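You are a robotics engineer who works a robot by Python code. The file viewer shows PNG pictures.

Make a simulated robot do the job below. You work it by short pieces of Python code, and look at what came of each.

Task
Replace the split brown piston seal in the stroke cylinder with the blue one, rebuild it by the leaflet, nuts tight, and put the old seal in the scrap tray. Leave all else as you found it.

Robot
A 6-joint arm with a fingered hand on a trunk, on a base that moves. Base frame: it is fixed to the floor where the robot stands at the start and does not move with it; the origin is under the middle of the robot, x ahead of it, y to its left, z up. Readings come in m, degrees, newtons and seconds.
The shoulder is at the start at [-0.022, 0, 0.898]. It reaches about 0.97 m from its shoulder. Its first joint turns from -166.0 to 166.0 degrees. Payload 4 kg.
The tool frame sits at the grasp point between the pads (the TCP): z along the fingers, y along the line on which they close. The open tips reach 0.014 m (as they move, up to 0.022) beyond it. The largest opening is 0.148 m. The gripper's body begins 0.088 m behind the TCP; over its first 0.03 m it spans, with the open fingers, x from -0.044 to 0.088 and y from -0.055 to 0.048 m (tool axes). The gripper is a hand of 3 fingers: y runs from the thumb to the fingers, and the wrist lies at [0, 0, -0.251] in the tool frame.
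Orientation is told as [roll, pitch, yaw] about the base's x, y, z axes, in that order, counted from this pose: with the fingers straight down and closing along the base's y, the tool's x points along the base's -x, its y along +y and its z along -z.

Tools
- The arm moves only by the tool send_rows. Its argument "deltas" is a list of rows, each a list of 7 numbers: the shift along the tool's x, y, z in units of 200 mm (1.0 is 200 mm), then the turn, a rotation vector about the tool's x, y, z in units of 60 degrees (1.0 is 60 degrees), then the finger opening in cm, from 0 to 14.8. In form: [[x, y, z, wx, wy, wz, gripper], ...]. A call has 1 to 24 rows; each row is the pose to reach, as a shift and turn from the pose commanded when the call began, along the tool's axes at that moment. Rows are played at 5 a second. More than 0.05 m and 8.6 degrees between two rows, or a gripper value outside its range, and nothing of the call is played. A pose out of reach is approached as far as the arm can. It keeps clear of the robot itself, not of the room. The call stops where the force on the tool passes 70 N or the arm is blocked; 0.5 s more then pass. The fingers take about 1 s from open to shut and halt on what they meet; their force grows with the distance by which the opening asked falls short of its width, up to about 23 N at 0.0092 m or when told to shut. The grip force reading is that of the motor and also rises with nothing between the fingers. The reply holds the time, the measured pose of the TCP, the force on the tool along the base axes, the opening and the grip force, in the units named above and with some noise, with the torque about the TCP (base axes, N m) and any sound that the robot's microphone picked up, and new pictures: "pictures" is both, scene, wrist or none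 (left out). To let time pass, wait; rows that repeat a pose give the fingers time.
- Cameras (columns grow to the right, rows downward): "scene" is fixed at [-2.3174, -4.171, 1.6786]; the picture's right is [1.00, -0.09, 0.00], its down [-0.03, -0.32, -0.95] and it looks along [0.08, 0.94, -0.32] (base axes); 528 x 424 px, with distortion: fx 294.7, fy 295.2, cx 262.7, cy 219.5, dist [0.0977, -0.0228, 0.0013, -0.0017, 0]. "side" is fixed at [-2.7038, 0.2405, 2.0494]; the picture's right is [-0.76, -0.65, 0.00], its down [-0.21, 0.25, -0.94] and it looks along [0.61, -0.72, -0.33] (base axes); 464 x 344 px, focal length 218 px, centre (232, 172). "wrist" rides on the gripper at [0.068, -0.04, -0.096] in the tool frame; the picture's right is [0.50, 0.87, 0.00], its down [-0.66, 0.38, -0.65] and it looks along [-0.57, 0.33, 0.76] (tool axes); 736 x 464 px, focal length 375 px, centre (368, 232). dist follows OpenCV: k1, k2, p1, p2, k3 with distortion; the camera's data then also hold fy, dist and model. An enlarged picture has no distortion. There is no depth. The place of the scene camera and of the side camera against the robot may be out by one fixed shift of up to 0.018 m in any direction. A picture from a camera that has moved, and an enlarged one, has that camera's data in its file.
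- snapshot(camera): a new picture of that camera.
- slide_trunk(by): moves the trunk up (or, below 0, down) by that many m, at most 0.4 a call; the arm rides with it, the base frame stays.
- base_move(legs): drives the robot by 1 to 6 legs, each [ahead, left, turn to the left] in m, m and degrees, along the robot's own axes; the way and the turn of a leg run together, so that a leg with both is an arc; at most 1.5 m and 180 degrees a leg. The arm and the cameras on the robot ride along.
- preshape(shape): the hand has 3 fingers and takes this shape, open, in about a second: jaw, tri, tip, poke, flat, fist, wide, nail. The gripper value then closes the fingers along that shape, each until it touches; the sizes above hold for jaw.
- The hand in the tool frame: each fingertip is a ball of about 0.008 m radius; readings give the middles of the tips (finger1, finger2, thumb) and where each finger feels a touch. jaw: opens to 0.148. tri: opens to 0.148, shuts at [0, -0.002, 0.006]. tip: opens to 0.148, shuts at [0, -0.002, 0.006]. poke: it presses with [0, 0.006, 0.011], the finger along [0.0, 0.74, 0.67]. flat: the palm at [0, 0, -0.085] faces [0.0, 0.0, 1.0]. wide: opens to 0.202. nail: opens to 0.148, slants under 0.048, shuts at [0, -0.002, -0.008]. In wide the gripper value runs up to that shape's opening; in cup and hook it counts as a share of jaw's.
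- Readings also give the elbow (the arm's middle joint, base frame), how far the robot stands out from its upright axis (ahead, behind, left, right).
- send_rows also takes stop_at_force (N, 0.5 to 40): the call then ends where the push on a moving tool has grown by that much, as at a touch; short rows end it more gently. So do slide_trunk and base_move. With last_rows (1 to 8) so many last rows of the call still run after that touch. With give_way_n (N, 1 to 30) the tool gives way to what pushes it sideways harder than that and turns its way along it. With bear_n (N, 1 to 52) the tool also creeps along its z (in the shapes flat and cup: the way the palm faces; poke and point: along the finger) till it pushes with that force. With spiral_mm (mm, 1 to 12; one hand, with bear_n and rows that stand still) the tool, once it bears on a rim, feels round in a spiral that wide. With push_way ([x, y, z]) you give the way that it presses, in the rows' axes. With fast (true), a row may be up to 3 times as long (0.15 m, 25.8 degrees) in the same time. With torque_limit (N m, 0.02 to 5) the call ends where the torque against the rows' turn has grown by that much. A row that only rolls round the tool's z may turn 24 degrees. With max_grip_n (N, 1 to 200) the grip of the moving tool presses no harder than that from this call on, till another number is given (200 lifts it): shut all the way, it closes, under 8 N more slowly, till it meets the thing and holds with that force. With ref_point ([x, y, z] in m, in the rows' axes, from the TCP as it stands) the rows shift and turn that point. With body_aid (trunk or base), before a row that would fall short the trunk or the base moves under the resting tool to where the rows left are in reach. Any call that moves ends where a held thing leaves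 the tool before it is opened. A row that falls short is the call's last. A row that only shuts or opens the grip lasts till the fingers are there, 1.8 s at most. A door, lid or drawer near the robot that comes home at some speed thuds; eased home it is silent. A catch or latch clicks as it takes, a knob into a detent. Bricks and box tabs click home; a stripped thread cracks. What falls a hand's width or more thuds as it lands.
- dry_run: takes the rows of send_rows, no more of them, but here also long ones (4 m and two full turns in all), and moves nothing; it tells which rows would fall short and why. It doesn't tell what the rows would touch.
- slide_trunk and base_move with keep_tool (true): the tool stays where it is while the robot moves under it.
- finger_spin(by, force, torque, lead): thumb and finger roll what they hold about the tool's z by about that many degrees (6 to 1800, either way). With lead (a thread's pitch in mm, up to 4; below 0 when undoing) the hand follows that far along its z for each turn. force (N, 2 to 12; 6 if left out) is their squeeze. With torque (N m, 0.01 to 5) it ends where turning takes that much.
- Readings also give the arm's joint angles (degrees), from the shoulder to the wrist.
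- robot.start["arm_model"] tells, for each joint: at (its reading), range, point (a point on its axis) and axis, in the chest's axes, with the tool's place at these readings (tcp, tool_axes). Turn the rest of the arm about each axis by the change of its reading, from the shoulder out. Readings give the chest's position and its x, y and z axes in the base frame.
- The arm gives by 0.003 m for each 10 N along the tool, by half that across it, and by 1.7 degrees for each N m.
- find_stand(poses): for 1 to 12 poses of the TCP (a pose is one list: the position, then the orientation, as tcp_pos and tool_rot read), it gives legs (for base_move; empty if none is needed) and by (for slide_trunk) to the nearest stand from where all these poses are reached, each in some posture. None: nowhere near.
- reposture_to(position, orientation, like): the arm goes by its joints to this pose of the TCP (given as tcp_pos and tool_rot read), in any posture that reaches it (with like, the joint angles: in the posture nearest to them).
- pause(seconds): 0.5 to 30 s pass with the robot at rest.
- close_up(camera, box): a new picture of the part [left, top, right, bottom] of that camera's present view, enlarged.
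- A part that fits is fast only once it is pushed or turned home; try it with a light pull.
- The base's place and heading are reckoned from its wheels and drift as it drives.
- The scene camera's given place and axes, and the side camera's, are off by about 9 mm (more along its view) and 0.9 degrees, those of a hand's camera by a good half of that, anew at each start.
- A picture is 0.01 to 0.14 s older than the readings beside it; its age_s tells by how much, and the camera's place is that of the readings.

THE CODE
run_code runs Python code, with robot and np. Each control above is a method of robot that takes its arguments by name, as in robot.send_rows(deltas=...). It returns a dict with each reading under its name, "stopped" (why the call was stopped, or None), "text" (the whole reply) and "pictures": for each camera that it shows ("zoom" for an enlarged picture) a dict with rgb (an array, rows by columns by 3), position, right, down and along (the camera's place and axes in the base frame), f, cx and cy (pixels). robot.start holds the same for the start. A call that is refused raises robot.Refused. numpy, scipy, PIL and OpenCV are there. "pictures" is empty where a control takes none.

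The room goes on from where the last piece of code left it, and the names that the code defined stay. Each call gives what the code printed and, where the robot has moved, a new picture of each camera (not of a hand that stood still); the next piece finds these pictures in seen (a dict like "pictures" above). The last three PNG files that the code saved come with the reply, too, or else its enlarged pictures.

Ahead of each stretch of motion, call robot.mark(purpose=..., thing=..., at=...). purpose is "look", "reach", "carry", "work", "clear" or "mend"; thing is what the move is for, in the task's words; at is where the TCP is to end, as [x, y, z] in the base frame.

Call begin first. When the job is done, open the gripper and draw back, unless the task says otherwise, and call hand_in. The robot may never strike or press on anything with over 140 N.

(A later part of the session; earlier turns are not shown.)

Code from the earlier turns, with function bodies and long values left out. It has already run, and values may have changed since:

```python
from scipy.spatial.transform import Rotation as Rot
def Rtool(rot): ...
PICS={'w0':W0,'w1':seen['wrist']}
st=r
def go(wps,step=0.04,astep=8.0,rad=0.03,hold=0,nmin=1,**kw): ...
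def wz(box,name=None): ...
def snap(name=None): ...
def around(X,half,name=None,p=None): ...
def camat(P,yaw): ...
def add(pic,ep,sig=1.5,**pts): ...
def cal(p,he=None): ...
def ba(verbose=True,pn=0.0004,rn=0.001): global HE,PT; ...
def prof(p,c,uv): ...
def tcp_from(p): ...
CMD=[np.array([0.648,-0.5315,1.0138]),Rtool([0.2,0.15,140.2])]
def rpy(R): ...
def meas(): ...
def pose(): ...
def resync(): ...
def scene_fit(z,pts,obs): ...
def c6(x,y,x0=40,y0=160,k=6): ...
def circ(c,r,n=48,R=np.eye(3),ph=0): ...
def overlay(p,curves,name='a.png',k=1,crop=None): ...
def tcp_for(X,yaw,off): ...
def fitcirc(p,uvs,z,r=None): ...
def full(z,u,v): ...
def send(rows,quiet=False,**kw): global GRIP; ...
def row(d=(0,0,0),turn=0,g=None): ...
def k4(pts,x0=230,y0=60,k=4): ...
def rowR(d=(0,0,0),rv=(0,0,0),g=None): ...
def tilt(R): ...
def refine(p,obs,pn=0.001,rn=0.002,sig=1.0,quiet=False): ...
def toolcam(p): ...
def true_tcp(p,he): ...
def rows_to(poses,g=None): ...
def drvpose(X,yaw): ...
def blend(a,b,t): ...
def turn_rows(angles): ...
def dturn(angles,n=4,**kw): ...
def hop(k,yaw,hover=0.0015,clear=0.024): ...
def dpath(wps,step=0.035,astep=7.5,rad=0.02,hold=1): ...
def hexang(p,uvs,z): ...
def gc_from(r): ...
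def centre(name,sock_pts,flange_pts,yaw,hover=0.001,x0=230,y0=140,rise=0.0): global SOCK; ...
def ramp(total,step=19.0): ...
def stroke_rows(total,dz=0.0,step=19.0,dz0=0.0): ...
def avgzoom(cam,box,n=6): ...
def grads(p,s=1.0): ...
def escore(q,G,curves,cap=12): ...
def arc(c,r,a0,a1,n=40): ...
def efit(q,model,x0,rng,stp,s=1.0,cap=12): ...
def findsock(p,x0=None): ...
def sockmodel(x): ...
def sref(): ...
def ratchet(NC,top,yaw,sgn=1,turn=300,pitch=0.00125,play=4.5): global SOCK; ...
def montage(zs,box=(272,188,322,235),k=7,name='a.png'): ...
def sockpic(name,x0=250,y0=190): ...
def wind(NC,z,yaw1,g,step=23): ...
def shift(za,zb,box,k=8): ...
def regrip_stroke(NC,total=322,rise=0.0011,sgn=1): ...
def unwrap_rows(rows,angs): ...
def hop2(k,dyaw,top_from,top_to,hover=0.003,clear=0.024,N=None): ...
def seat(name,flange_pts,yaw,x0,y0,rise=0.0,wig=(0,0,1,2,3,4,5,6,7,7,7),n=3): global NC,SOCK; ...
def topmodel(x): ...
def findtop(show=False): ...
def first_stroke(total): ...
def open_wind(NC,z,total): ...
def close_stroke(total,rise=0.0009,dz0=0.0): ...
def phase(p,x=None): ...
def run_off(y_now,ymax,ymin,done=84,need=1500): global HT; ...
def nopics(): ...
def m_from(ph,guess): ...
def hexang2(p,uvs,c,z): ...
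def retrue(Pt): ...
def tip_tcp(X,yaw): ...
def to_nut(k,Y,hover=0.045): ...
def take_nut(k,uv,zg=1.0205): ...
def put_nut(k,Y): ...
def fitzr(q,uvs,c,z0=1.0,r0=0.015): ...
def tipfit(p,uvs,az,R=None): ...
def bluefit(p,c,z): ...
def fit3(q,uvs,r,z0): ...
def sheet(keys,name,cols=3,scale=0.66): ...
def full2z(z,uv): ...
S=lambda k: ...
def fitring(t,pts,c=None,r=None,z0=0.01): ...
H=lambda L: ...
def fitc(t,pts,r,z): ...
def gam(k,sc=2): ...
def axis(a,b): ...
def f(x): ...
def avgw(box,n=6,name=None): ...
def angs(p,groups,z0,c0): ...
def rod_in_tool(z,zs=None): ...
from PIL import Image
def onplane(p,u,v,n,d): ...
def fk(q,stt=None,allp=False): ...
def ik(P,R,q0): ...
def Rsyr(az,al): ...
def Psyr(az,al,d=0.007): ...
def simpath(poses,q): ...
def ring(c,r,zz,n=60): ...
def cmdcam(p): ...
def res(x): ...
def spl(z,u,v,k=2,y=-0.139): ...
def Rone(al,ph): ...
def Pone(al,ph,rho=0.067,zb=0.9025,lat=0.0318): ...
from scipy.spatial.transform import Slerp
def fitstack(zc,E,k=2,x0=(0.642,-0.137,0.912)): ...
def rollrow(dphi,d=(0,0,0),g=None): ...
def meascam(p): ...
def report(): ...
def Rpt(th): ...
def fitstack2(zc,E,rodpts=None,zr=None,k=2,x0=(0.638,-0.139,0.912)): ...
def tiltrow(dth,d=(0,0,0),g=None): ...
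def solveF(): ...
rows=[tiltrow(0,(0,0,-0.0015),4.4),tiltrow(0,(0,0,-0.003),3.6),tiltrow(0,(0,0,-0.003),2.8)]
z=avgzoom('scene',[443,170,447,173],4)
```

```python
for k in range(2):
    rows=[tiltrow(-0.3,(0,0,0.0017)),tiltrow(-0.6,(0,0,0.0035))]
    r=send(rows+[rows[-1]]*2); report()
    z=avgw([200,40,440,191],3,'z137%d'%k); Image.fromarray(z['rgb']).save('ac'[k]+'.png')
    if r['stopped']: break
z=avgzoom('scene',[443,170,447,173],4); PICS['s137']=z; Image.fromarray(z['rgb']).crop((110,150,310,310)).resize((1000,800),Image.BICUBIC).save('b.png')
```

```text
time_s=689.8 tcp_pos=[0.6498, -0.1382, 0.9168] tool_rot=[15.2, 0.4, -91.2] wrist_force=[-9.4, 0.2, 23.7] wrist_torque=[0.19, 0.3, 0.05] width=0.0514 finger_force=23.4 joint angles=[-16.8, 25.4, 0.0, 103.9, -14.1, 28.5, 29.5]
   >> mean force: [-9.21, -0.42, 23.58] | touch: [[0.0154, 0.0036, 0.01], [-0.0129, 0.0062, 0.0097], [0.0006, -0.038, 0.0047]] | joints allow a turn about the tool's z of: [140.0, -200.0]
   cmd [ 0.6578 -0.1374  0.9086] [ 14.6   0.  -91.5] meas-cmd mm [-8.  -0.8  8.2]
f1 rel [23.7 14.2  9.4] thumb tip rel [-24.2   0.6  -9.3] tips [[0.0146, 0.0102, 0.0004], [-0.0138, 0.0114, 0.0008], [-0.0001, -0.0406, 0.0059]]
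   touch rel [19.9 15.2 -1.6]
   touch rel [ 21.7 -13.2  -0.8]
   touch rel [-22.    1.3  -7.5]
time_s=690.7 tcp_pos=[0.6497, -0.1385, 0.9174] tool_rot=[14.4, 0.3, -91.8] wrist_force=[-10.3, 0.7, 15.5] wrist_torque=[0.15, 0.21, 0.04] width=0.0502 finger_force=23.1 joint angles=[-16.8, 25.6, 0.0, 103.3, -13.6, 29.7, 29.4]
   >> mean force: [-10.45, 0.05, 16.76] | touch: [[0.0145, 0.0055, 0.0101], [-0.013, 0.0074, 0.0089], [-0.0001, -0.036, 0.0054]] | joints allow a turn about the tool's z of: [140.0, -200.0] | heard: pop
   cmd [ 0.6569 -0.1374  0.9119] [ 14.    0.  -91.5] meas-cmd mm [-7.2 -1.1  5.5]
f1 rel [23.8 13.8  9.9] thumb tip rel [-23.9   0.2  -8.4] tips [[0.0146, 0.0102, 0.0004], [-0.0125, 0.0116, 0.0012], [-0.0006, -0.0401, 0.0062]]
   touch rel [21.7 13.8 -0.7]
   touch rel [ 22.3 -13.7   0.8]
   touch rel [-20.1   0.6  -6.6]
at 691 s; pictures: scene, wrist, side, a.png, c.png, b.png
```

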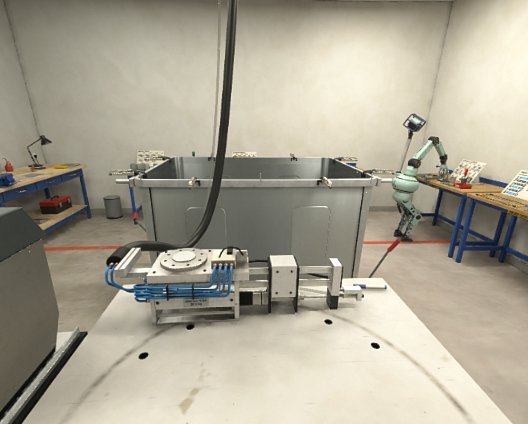

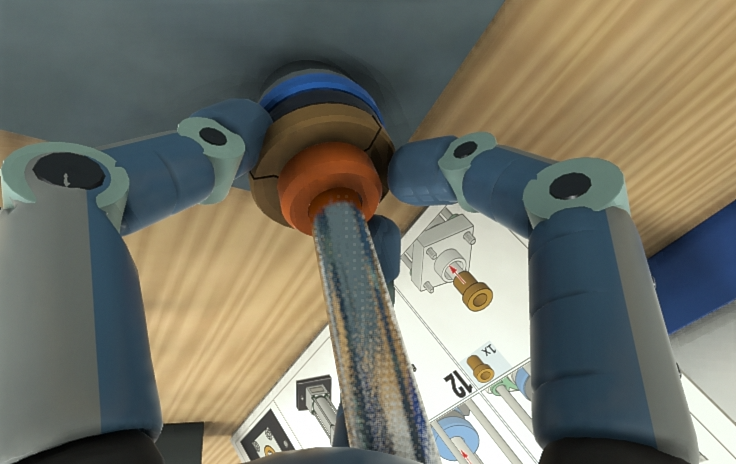

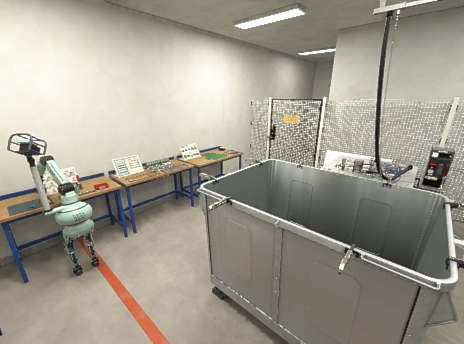

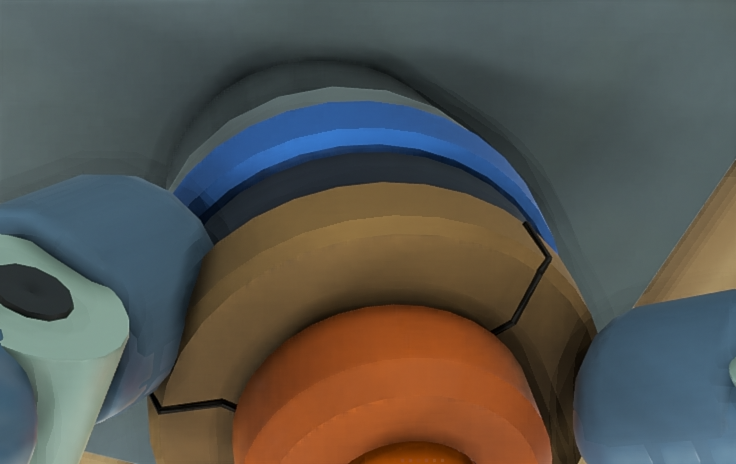

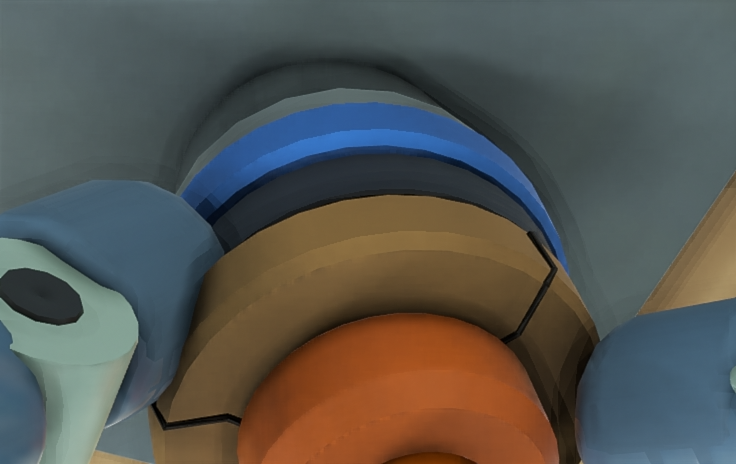

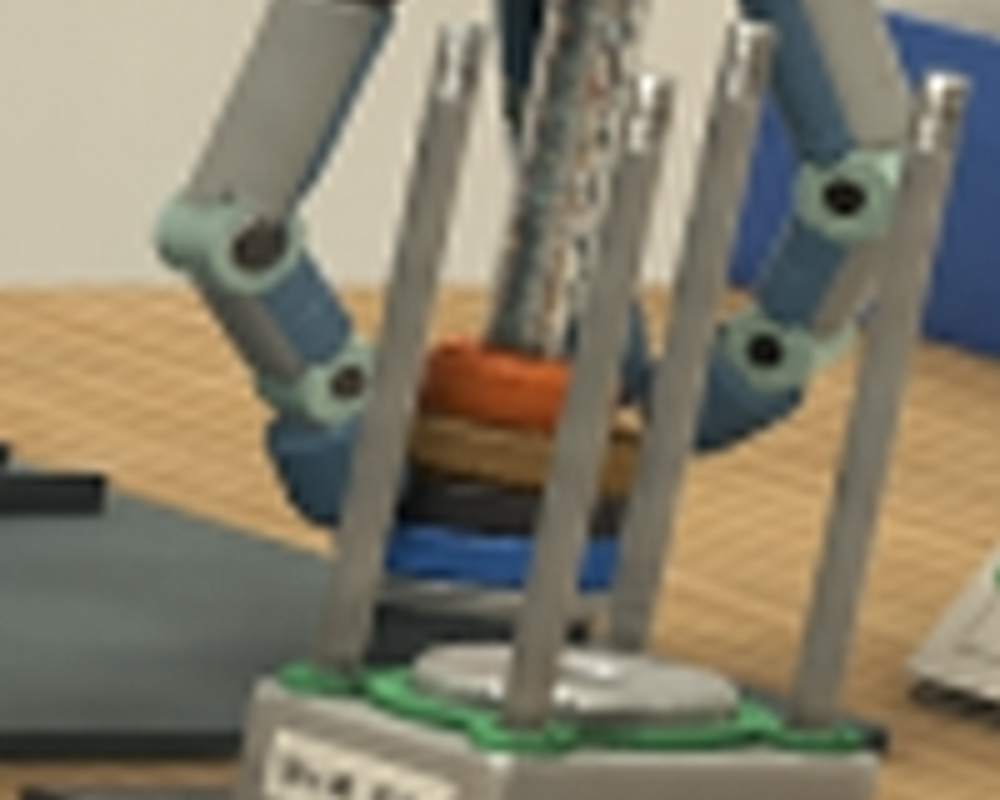

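```python
robot.mark(purpose='clear',thing='split brown seal',at=[0.65,-0.138,0.935])
rows=[tiltrow(-0.2,(-0.0005,0,0.003),4.2),tiltrow(-0.4,(-0.0015,0,0.0065),4.9),tiltrow(-0.5,(-0.003,0,0.0095),5.8),tiltrow(-0.5,(-0.003,0,0.012),7.2),tiltrow(-1,(-0.003,0,0.018),8.4)]
r=send(rows+[rows[-1]]); report()
z=avgw([200,40,440,191],3,'z138'); Image.fromarray(z['rgb']).save('a.png')
z=avgzoom('scene',[443,170,447,173],4); PICS['s138']=z; Image.fromarray(z['rgb']).crop((110,150,310,310)).resize((1000,800),Image.BICUBIC).save('b.png')
```

```text
time_s=692.4 tcp_pos=[0.6491, -0.1384, 0.9279] tool_rot=[13.5, 0.1, -91.7] wrist_force=[-1.2, 0.1, -0.1] wrist_torque=[0.0, -0.02, 0.0] width=0.0843 finger_force=0.1 joint angles=[-16.9, 24.5, 0.0, 102.8, -12.4, 32.1, 28.1]
   >> joints allow a turn about the tool's z of: [140.0, -200.0]
   cmd [ 0.6524 -0.1373  0.9296] [ 13.    0.  -91.5] meas-cmd mm [-3.3 -1.1 -1.7]
f1 rel [39.2 41.4 19. ] thumb tip rel [-38.1   1.7   0.7] tips [[0.0425, 0.0247, 0.0051], [-0.0421, 0.0247, 0.0059], [0.0005, -0.0536, 0.0051]]
at 692 s; pictures: scene, wrist, side, a.png, b.png
```

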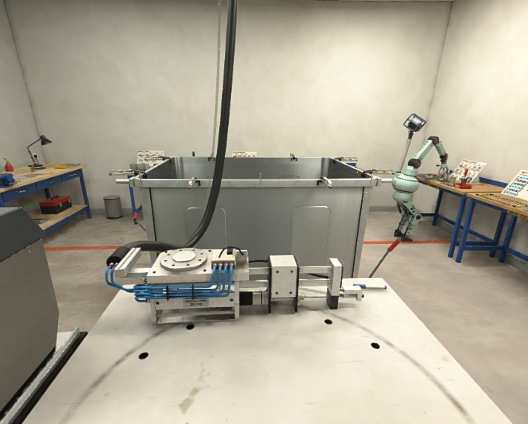

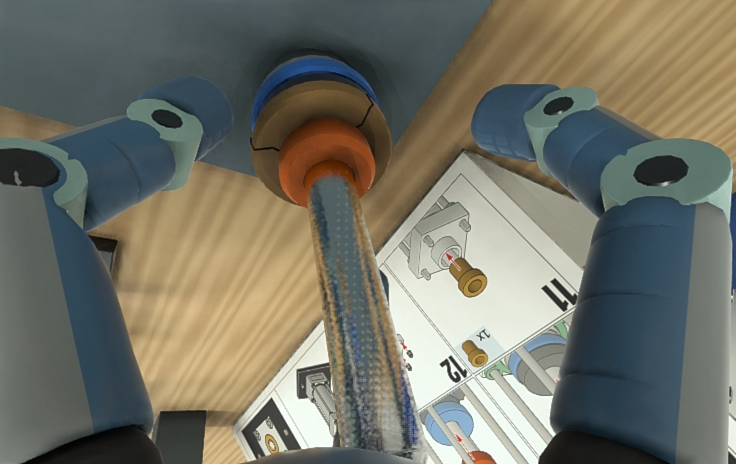

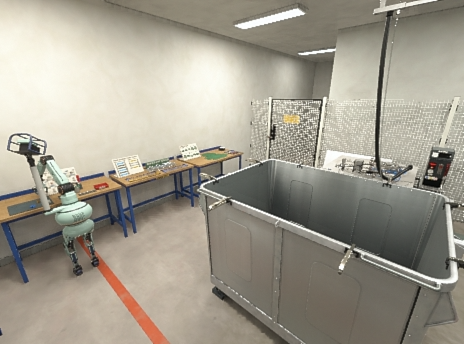

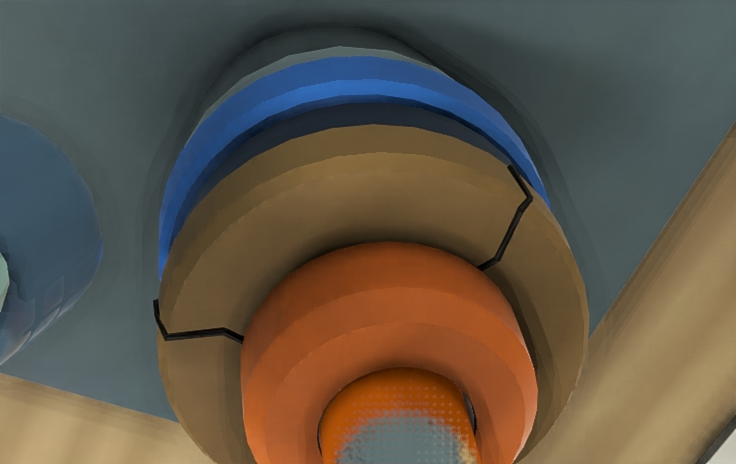

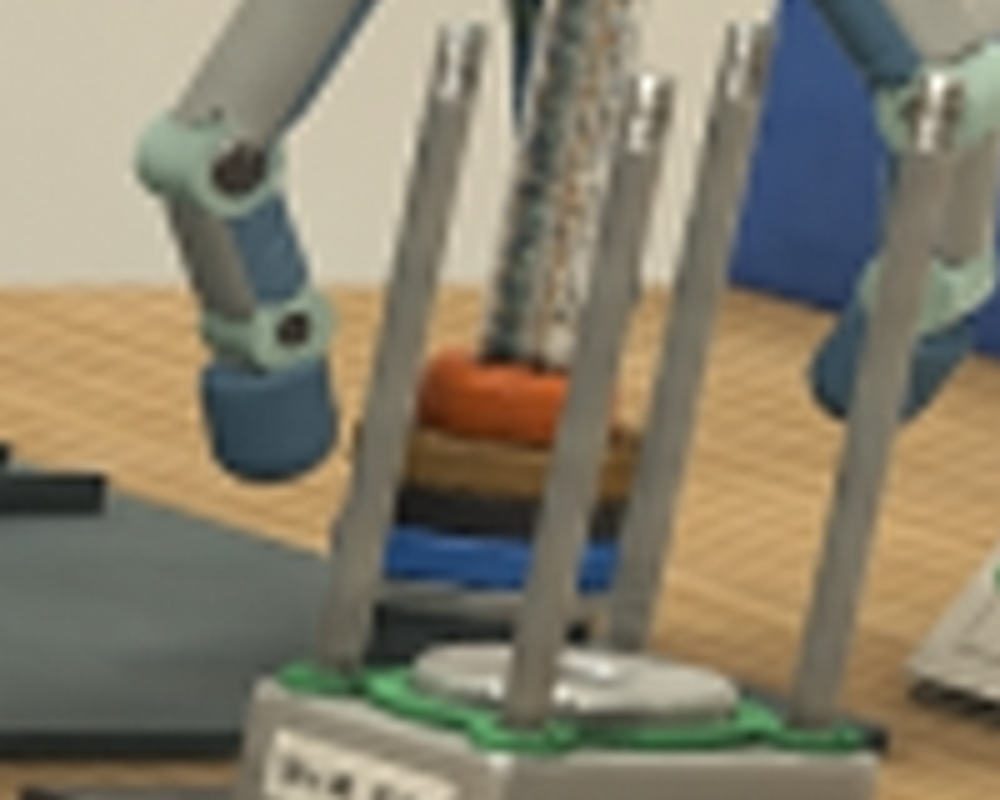

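```python
robot.mark(purpose='reach',thing='orange bumper',at=[0.6415,-0.137,0.9255])
P0,R0=pose(); Rv=Rtool([0,0,-91.5]); sl=Slerp([0,1],Rot.from_matrix([R0,Rv])); PB=np.array([0.6415,-0.137,0.9258])
ps=[(P0+(PB-P0)*s+[0,0,0.003*np.sin(np.pi*s)],sl(s).as_matrix()) for s in (0.3,0.65,0.9,1.0)]
rows=rows_to(ps)
for x,g in zip(rows,(7.6,6.4,5.2,4.4)): x[6]=g
r=send(rows)
r=send([row(g=3.4),row(g=2.3),row(g=2.3)],max_grip_n=9)
robot.mark(purpose='carry',thing='orange bumper',at=[0.6415,-0.137,0.934])
r=send([row((0,0,0.003)),row((0,0,0.0075))]+[row((0,0,0.0075))]*3)
z=wz([270,40,470,166],'z139'); Image.fromarray(z['rgb']).save('a.png')
```

```text
time_s=693.7 tcp_pos=[0.638, -0.1379, 0.9253] tool_rot=[0.4, 0.0, -91.6] wrist_force=[-0.2, 0.3, -0.3] wrist_torque=[0.0, 0.0, 0.0] width=0.0426 finger_force=0.1 joint angles=[-15.3, 29.4, 0.0, 92.5, -3.0, 49.3, 18.8]
   >> joints allow a turn about the tool's z of: [150.0, -190.0]
   cmd [ 0.6415 -0.137   0.9258] [  0.    0.  -91.5] meas-cmd mm [-3.5 -0.9 -0.5]
time_s=694.8 tcp_pos=[0.638, -0.1381, 0.925] tool_rot=[0.4, 0.0, -91.6] wrist_force=[0.6, 0.5, 1.5] wrist_torque=[0.01, -0.01, -0.02] width=0.0306 finger_force=9.2 joint angles=[-15.3, 29.4, 0.0, 92.6, -3.0, 49.2, 18.9]
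   >> mean force: [0.12, -0.04, 0.52] | touch: [[0.0127, 0.0074, 0.0053], [-0.0127, 0.0082, 0.0052], [0.0005, -0.0175, 0.0049]] | joints allow a turn about the tool's z of: [150.0, -190.0]
   cmd [ 0.6415 -0.137   0.9258] [  0.    0.  -91.5] meas-cmd mm [-3.5 -1.1 -0.8]
time_s=695.9 tcp_pos=[0.6384, -0.1391, 0.932] tool_rot=[0.4, 0.0, -91.6] wrist_force=[0.9, 0.7, 0.4] wrist_torque=[-0.01, 0.04, 0.02] width=0.0306 finger_force=9.1 joint angles=[-15.3, 28.9, 0.0, 92.3, -3.0, 50.0, 18.8]
   >> mean force: [-0.14, -0.35, -0.12] | touch: [[0.0132, 0.0069, 0.0047], [-0.0128, 0.008, 0.0043], [0.0026, -0.0164, 0.0047]] | joints allow a turn about the tool's z of: [150.0, -190.0]
   cmd [ 0.6415 -0.137   0.9333] [  0.    0.  -91.5] meas-cmd mm [-3.1 -2.1 -1.3]
at 696 s; pictures: scene, wrist, side, a.png
```

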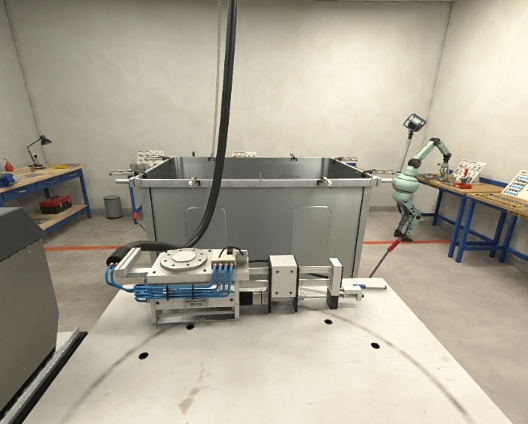

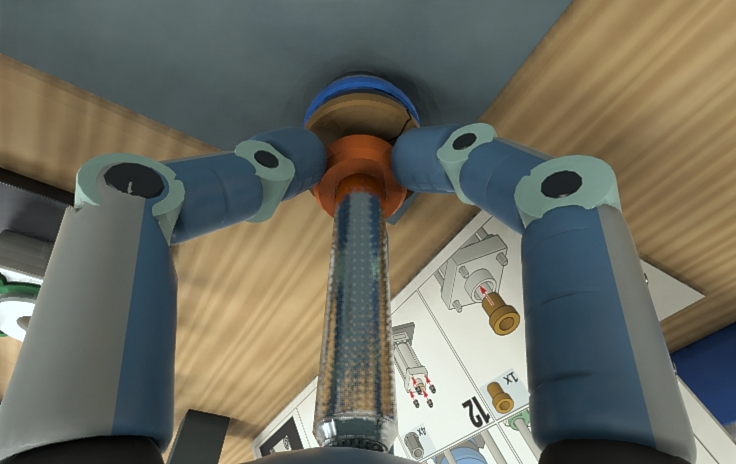

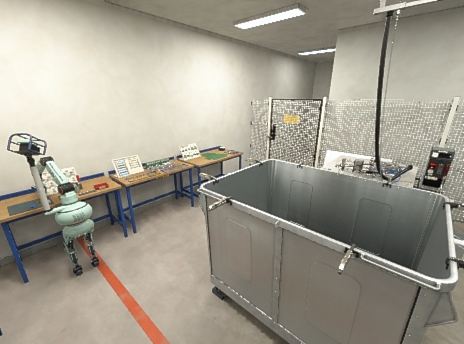

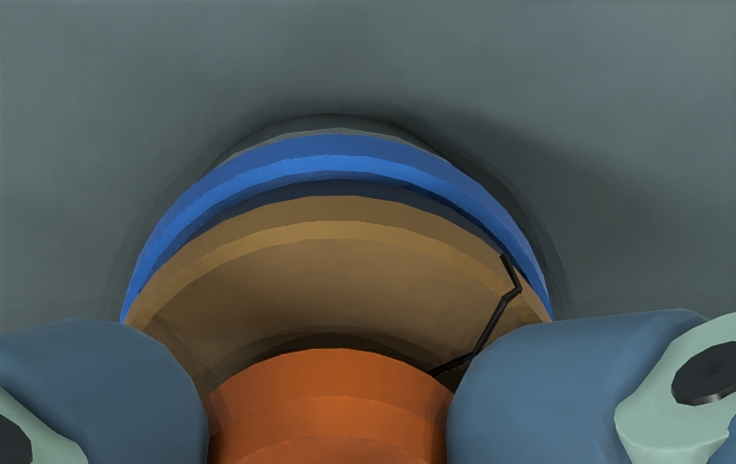

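```python
BUMP=np.array([0.562,-0.150])
robot.mark(purpose='carry',thing='orange bumper',at=[0.562,-0.150,0.879])
r=send([row((0,0,z)) for z in (0.008,0.022,0.04,0.058,0.076,0.092,0.104)],stop_at_force=2.5) if False else send([row((0,0,z)) for z in (0.008,0.022,0.04,0.06)])
if abs(r['wrist_force'][2])<2.0:
    P0,_=pose()
    r=go([((P0[0],P0[1],1.045),-91.5,None),((BUMP[0],BUMP[1],1.04),-91.5,None),((BUMP[0],BUMP[1],0.889),-91.5,None)],step=0.03,rad=0.015)
    snap('bump_held')
    r=send([row((0,0,-0.002*i)) for i in range(1,8)],stop_at_force=2)
    z=wz([270,40,470,166],'z140'); Image.fromarray(z['rgb']).save('a.png')
```

```text
time_s=697.2 tcp_pos=[0.6369, -0.1389, 0.993] tool_rot=[0.4, 0.1, -91.6] wrist_force=[0.6, 0.6, -0.6] wrist_torque=[0.02, -0.02, 0.03] width=0.0307 finger_force=8.8 joint angles=[-15.6, 24.1, 0.0, 89.4, -2.7, 57.7, 18.6]
   >> touch: [[0.0129, 0.0076, 0.0047], [-0.0121, 0.0085, 0.0046], [0.0017, -0.0158, 0.0047]] | joints allow a turn about the tool's z of: [150.0, -190.0]
   cmd [ 0.6415 -0.137   0.9933] [  0.    0.  -91.5] meas-cmd mm [-4.6 -1.9 -0.3]
time_s=699.8 tcp_pos=[0.5581, -0.1515, 0.888] tool_rot=[0.3, 0.2, -91.7] wrist_force=[0.0, -0.2, 1.3] wrist_torque=[0.01, 0.01, -0.01] width=0.0314 finger_force=9.1 joint angles=[-16.2, 24.0, 0.0, 111.4, -4.1, 35.9, 21.1]
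   >> touch: [[0.0131, 0.0073, 0.0059], [-0.0117, 0.0075, 0.0049], [0.0013, -0.016, 0.0051]] | joints allow a turn about the tool's z of: [150.0, -190.0]
   cmd [ 0.562 -0.15   0.889] [ -0.    0.  -91.5] meas-cmd mm [-3.9 -1.5 -1. ]
time_s=701.4 tcp_pos=[0.5578, -0.1518, 0.8799] tool_rot=[0.3, 0.1, -91.6] wrist_force=[0.2, -0.6, 0.4] wrist_torque=[0.03, -0.04, 0.02] width=0.0313 finger_force=8.7 joint angles=[-16.1, 24.8, 0.0, 111.5, -4.2, 34.9, 21.2]
   >> touch: [[0.0128, 0.0068, 0.0041], [-0.0122, 0.0084, 0.0048], [0.0006, -0.0161, 0.0051]] | joints allow a turn about the tool's z of: [150.0, -190.0] | stopped in row 6: the force on the tool changed by as much as was asked; the commanded pose now lies on the row's line, as far along as the tool got
   STOPPED stopped in row 6: the force on the tool changed by as much as was asked; the commanded pose now lies on the row's line, as far along as the tool got
   cmd [ 0.562  -0.15    0.8799] [ -0.    0.  -91.5] meas-cmd mm [-4.2 -1.8 -0. ]
at 701 s; pictures: scene, wrist, side, a.png
```

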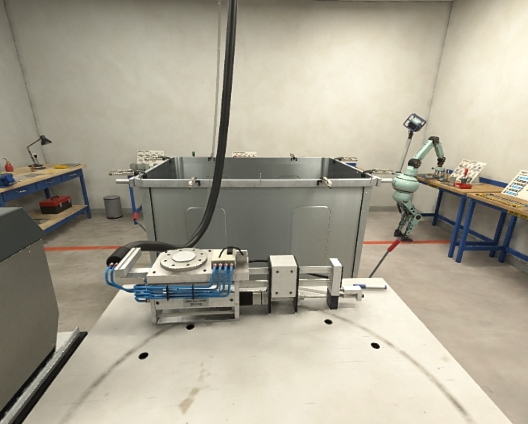

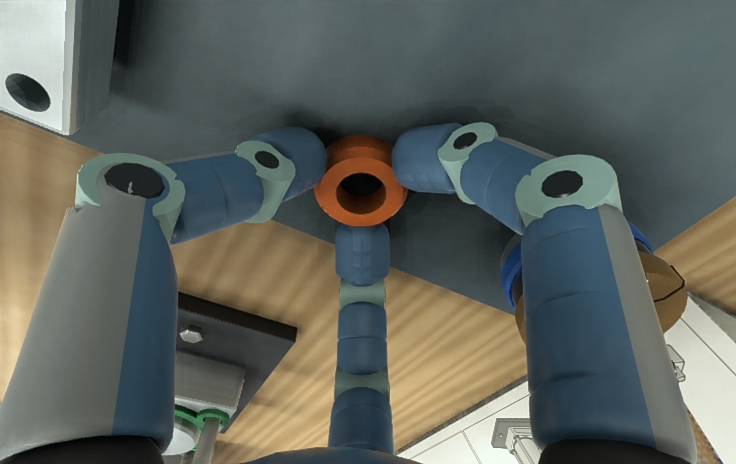

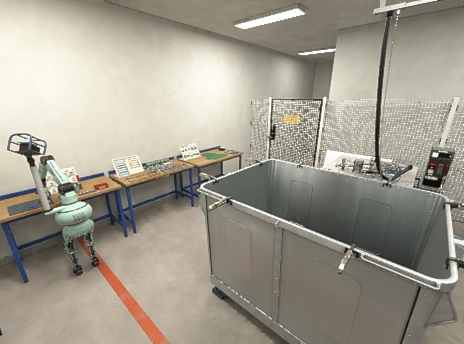

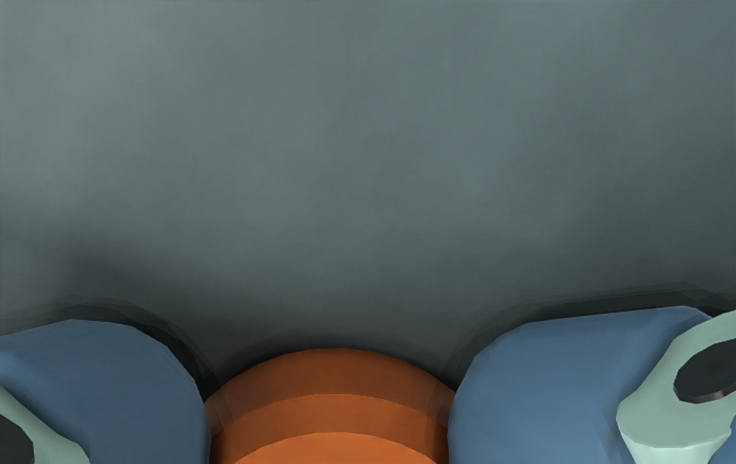

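```python
robot.mark(purpose='clear',thing='orange bumper',at=[0.562,-0.15,1.03])
r=send([row(g=3.6),row(g=4.3)],quiet=True); snap('bump_free')
robot.mark(purpose='reach',thing='split brown seal',at=[0.6415,-0.137,0.919])
r=go([((0.562,-0.150,0.93),-91.5,4.4),((0.562,-0.150,1.04),-91.5,5.4),((0.6415,-0.137,1.04),-91.5,6.2),((0.6415,-0.137,0.932),-91.5,6.2)],step=0.04,rad=0.02)
z=avgw([270,30,470,156],3,'z141'); Image.fromarray(z['rgb']).resize((1472,928),Image.BICUBIC).save('a.png')
```

```text
time_s=704.9 tcp_pos=[0.6376, -0.139, 0.9336] tool_rot=[0.3, 0.1, -91.6] wrist_force=[0.0, 0.8, 0.7] wrist_torque=[-0.01, -0.01, -0.01] width=0.0624 finger_force=0.1 joint angles=[-15.3, 28.8, 0.0, 92.2, -3.0, 50.2, 18.9]
   >> joints allow a turn about the tool's z of: [150.0, -190.0]
   cmd [ 0.6415 -0.137   0.932 ] [ -0.    0.  -91.5] meas-cmd mm [-3.9 -2.   1.6]
at 705 s; pictures: scene, wrist, side, a.png
```

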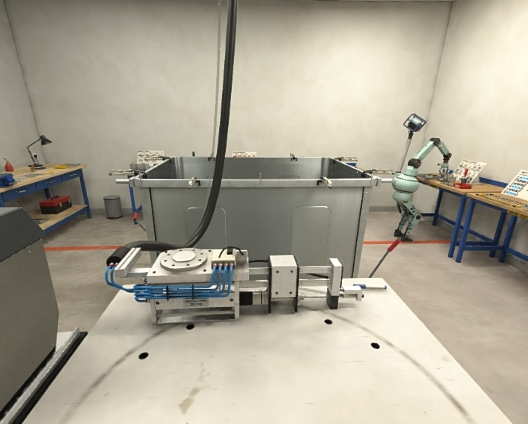

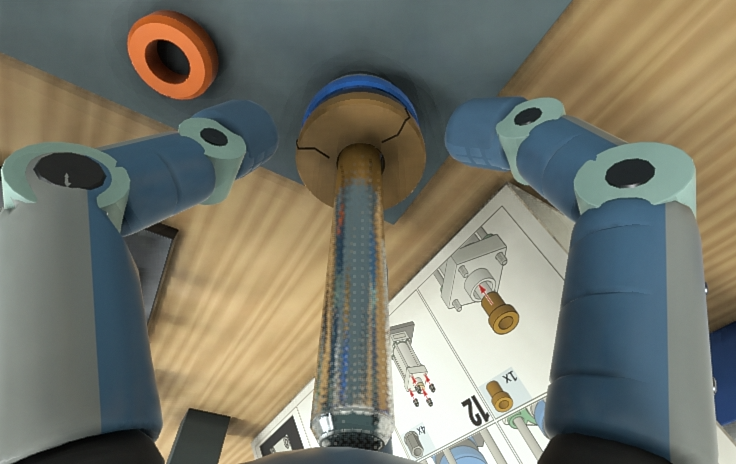

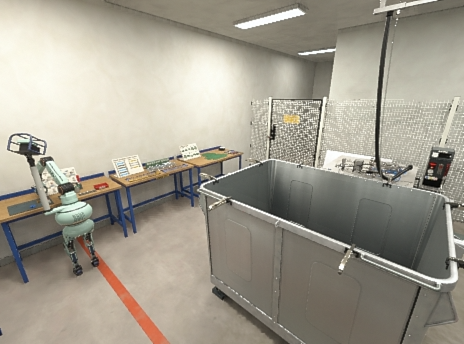

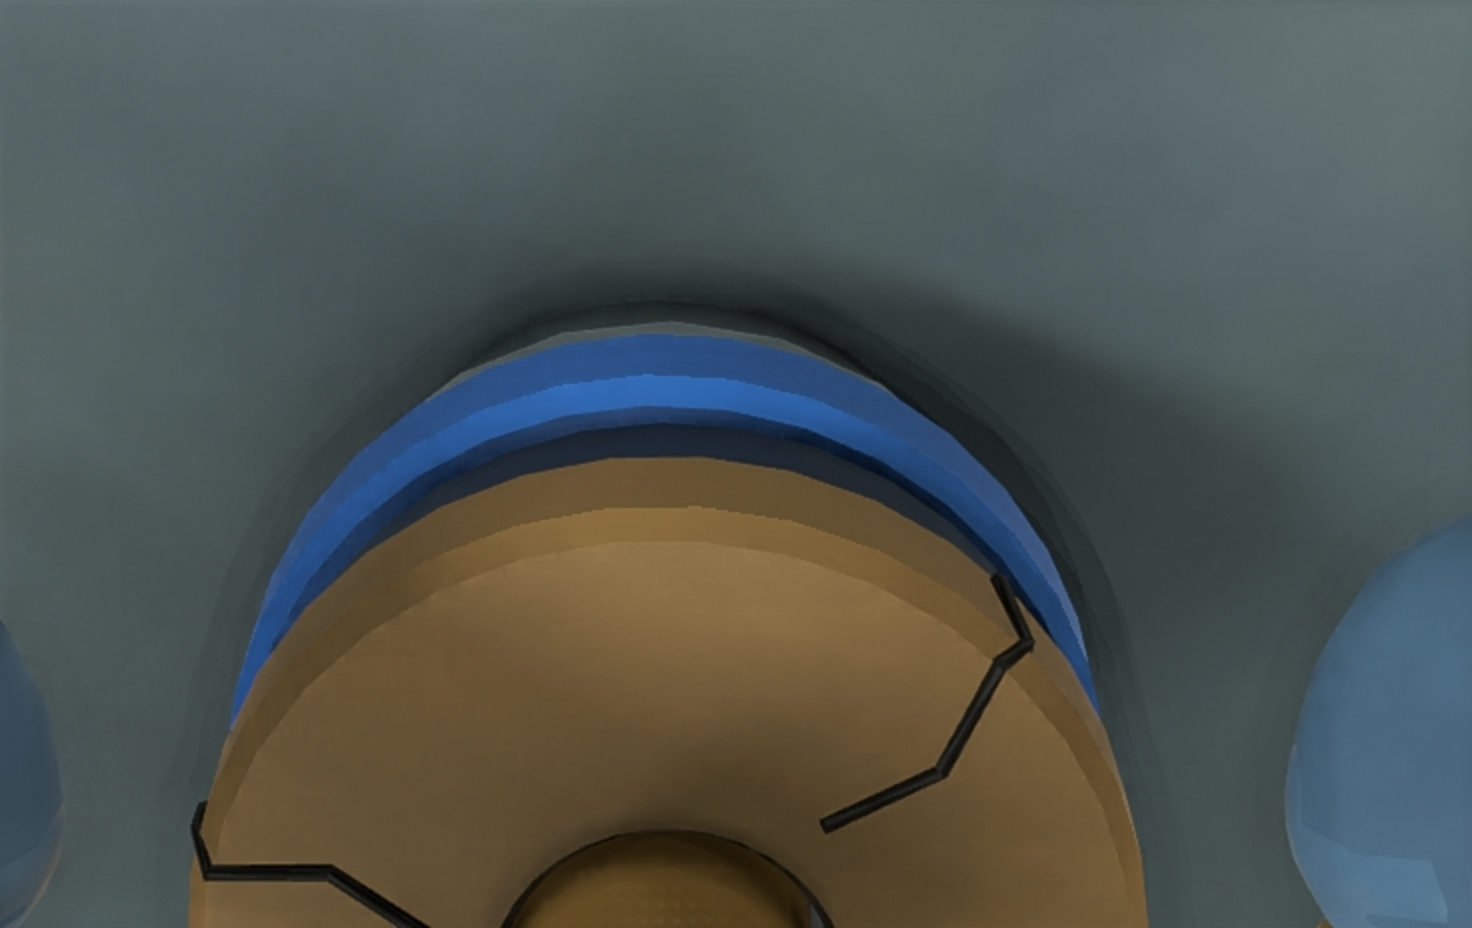

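```python
r=send([row((0,0,z),g=6.0) for z in (-0.006,-0.011,-0.015,-0.018,-0.0195,-0.0195)])
r=send([row(g=5.2),row(g=3.8),row(g=3.8)],max_grip_n=9); print(r['fingertips'])
z=avgw([270,30,470,156],3,'z142'); Image.fromarray(z['rgb']).save('a.png')
z=avgzoom('scene',[443,170,447,173],4); Image.fromarray(z['rgb']).crop((110,150,310,310)).resize((1000,800),Image.BICUBIC).save('b.png')
```

```text
time_s=706.2 tcp_pos=[0.6384, -0.1386, 0.9175] tool_rot=[0.5, 0.3, -91.7] wrist_force=[-0.3, 0.2, 10.2] wrist_torque=[0.0, 0.01, -0.01] width=0.0614 finger_force=0.0 joint angles=[-15.3, 30.2, 0.0, 92.8, -3.1, 48.1, 18.9]
   >> joints allow a turn about the tool's z of: [150.0, -190.0]
   cmd [ 0.6415 -0.137   0.9125] [ -0.    0.  -91.5] meas-cmd mm [-3.1 -1.6  5. ]
time_s=707.9 tcp_pos=[0.6384, -0.1386, 0.9176] tool_rot=[0.5, 0.3, -91.7] wrist_force=[-0.7, -1.1, 10.1] wrist_torque=[-0.02, -0.02, 0.01] width=0.046 finger_force=4.9 joint angles=[-15.3, 30.1, 0.0, 92.8, -3.1, 48.1, 18.9]
   >> mean force: [-0.37, -0.01, 9.76] | touch: [[0.0201, 0.0111, 0.0087], [-0.0204, 0.012, 0.0082], [-0.0002, -0.0253, 0.0085]] | joints allow a turn about the tool's z of: [150.0, -190.0]
   cmd [ 0.6415 -0.137   0.9125] [ -0.    0.  -91.5] meas-cmd mm [-3.1 -1.6  5.1]
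[[0.0246, 0.0142, 0.0056], [-0.0251, 0.0138, 0.0055], [0.0003, -0.0298, 0.0044]]
at 708 s; pictures: scene, wrist, side, a.png, b.png
```

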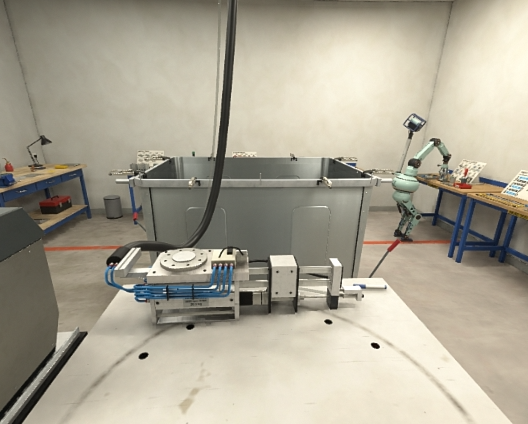

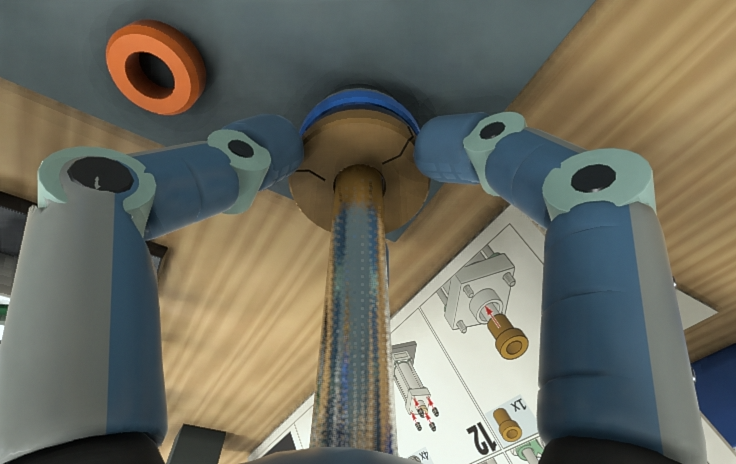

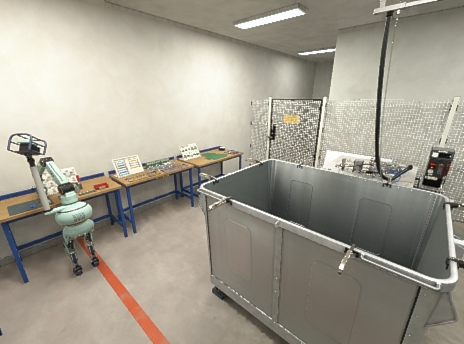

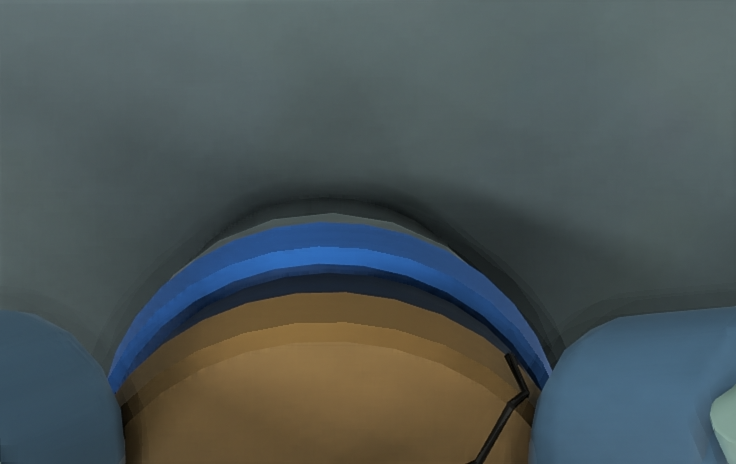

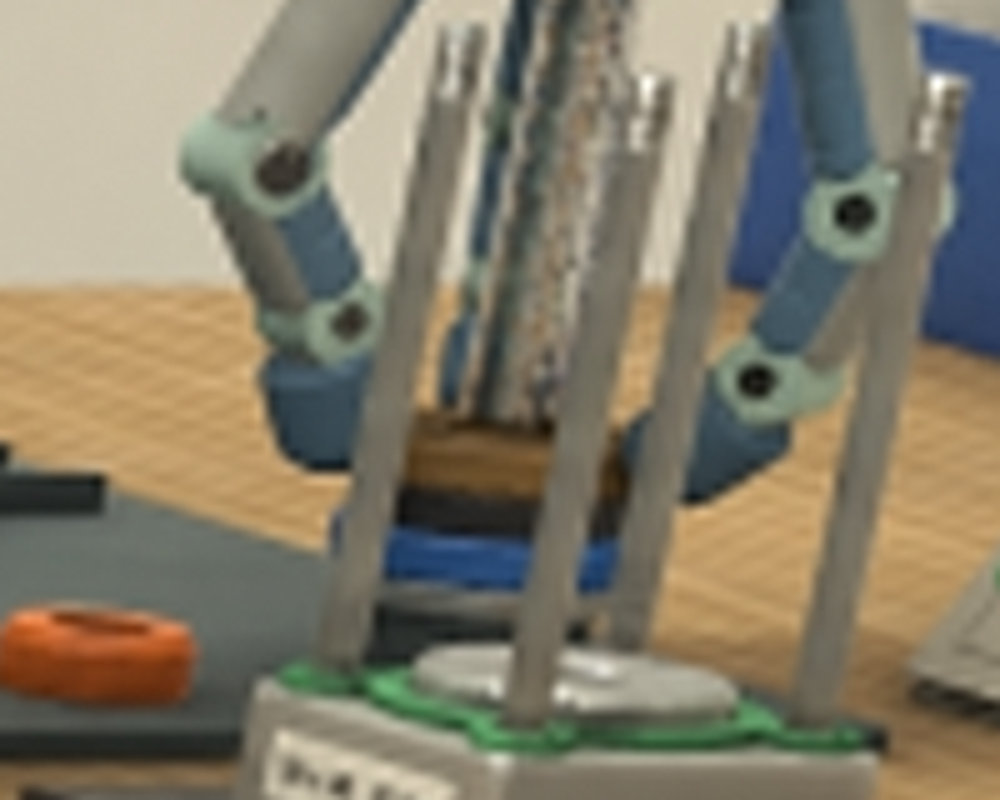

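```python
robot.mark(purpose='carry',thing='split brown seal',at=[0.6415,-0.137,0.93])
r=send([row((0,0,z)) for z in (0.004,0.008,0.012,0.016,0.016,0.016,0.016)]); print(r['fingertips'])
z=avgzoom('scene',[443,170,447,173],4); Image.fromarray(z['rgb']).crop((110,150,310,310)).resize((1000,800),Image.BICUBIC).save('b.png')
```

```text
time_s=709.4 tcp_pos=[0.6373, -0.1373, 0.9298] tool_rot=[0.3, 0.1, -91.6] wrist_force=[0.0, 0.6, -0.6] wrist_torque=[-0.01, -0.01, 0.01] width=0.0461 finger_force=5.1 joint angles=[-15.3, 29.1, 0.0, 92.4, -3.0, 49.7, 18.9]
   >> mean force: [-0.14, -0.05, -0.01] | touch: [[0.0192, 0.0115, 0.0077], [-0.019, 0.0121, 0.008], [-0.0005, -0.0242, 0.0077]] | joints allow a turn about the tool's z of: [150.0, -190.0]
   cmd [ 0.6415 -0.137   0.9285] [ -0.    0.  -91.5] meas-cmd mm [-4.2 -0.3  1.3]
[[0.0241, 0.0139, 0.0055], [-0.0237, 0.0142, 0.0045], [0.0003, -0.0298, 0.0044]]
at 709 s; pictures: scene, wrist, side, b.png
```

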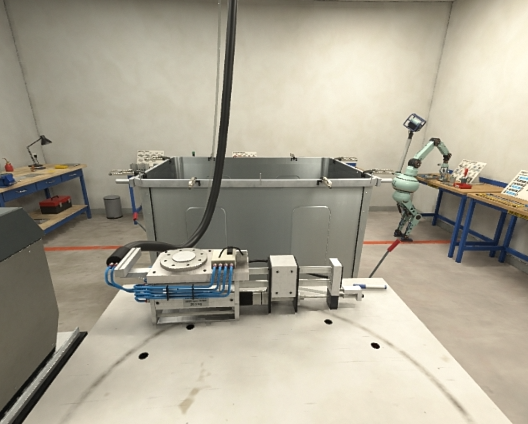

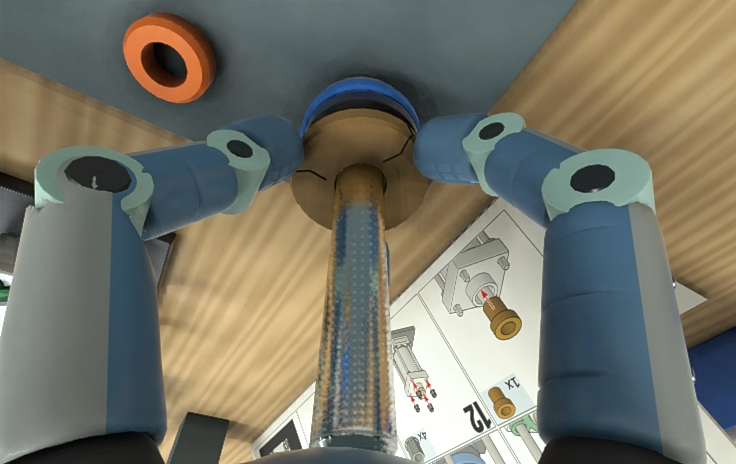

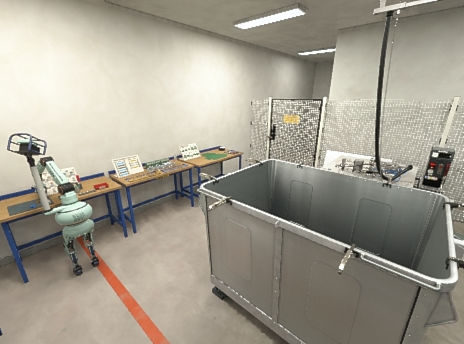

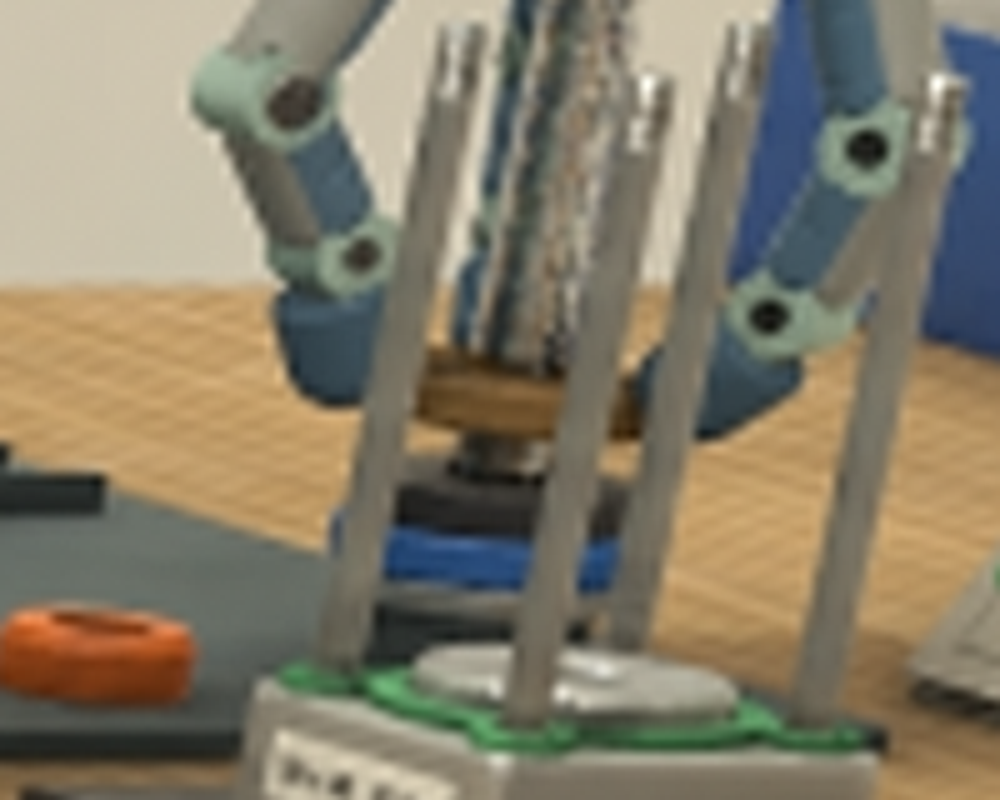

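```python
OLD=np.array([0.54,0.02])
robot.mark(purpose='carry',thing='split brown seal',at=[0.54,0.02,0.881])
r=send([row((0,0,z)) for z in (0.008,0.022,0.04,0.06)])
if abs(r['wrist_force'][2])<2.0 and not r['stopped']:
    P0,_=pose()
    r=go([((P0[0],P0[1],1.045),-91.5,None),((0.60,-0.075,1.04),-91.5,None),((OLD[0],OLD[1],0.94),-91.5,None),((OLD[0],OLD[1],0.889),-91.5,None)],step=0.035,rad=0.015)
    snap('old_held')
    r=send([row((0,0,-0.002*i)) for i in range(1,8)],stop_at_force=2)
    snap('old_down')
```

```text
time_s=710.2 tcp_pos=[0.6384, -0.1383, 0.9336] tool_rot=[0.3, 0.1, -91.6] wrist_force=[0.6, 0.2, -0.2] wrist_torque=[0.03, 0.01, -0.01] width=0.0346 finger_force=9.4 joint angles=[-15.3, 28.8, 0.0, 92.1, -3.0, 50.3, 18.8]
   >> joints allow a turn about the tool's z of: [150.0, -190.0] | stopped in row 2: the held thing left the tool; the commanded pose is now the measured one
   STOPPED stopped in row 2: the held thing left the tool; the commanded pose is now the measured one
   cmd [ 0.6415 -0.137   0.9337] [ -0.    0.  -91.5] meas-cmd mm [-3.1 -1.3 -0.1]
at 710 s; pictures: scene, wrist, side
```

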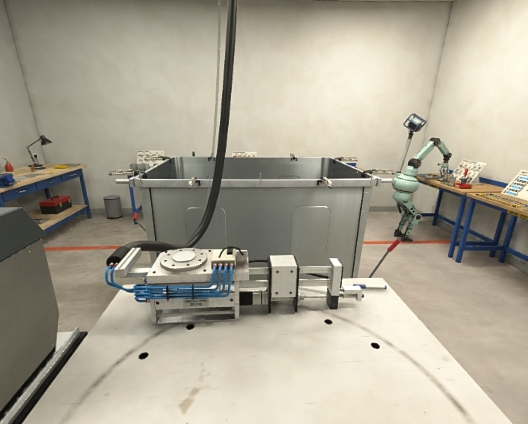

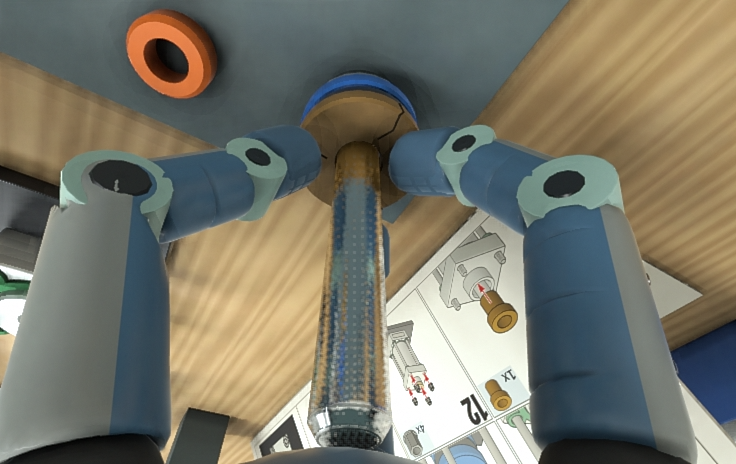

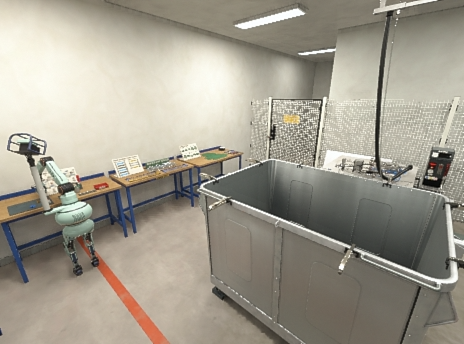

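```python
CMD[0],CMD[1]=meas()
robot.mark(purpose='mend',thing='split brown seal',at=[0.638,-0.1383,0.916])
r=go([((0.638,-0.1383,0.932),-91.5,6.0)],nmin=1,quiet=True)
r=send([row((0,0,z),g=6.0) for z in (-0.007,-0.013,-0.019,-0.024,-0.027,-0.027)])
r=send([row(g=5.2),row(g=3.6),row(g=3.6)],max_grip_n=10); print(r['fingertips'])
z=avgzoom('scene',[443,170,447,173],4); Image.fromarray(z['rgb']).crop((110,150,310,310)).resize((1000,800),Image.BICUBIC).save('b.png')
```

```text
time_s=712.2 tcp_pos=[0.6375, -0.1382, 0.9169] tool_rot=[0.7, 0.3, -91.5] wrist_force=[0.5, -0.3, 25.5] wrist_torque=[0.02, 0.08, -0.04] width=0.0584 finger_force=0.1 joint angles=[-15.2, 30.4, 0.0, 92.7, -3.0, 47.8, 18.9]
   >> joints allow a turn about the tool's z of: [150.0, -190.0]
   cmd [ 0.638  -0.1383  0.905 ] [  0.    0.  -91.5] meas-cmd mm [-0.5  0.1 11.9]
time_s=713.6 tcp_pos=[0.6373, -0.1381, 0.9169] tool_rot=[0.6, 0.3, -91.5] wrist_force=[0.4, -0.4, 25.7] wrist_torque=[0.0, 0.13, -0.03] width=0.0454 finger_force=9.6 joint angles=[-15.3, 30.3, 0.0, 92.7, -3.0, 47.9, 18.9]
   >> mean force: [0.49, -0.16, 25.7] | touch: [[0.0194, 0.0119, 0.0077], [-0.0197, 0.0117, 0.0069], [-0.0001, -0.0243, 0.0077]] | joints allow a turn about the tool's z of: [150.0, -190.0]
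   cmd [ 0.638  -0.1383  0.905 ] [  0.    0.  -91.5] meas-cmd mm [-0.7  0.2 11.9]
[[0.0253, 0.0141, 0.0044], [-0.0245, 0.0142, 0.0049], [-0.0011, -0.0304, 0.004]]
at 714 s; pictures: scene, wrist, side, b.png
```

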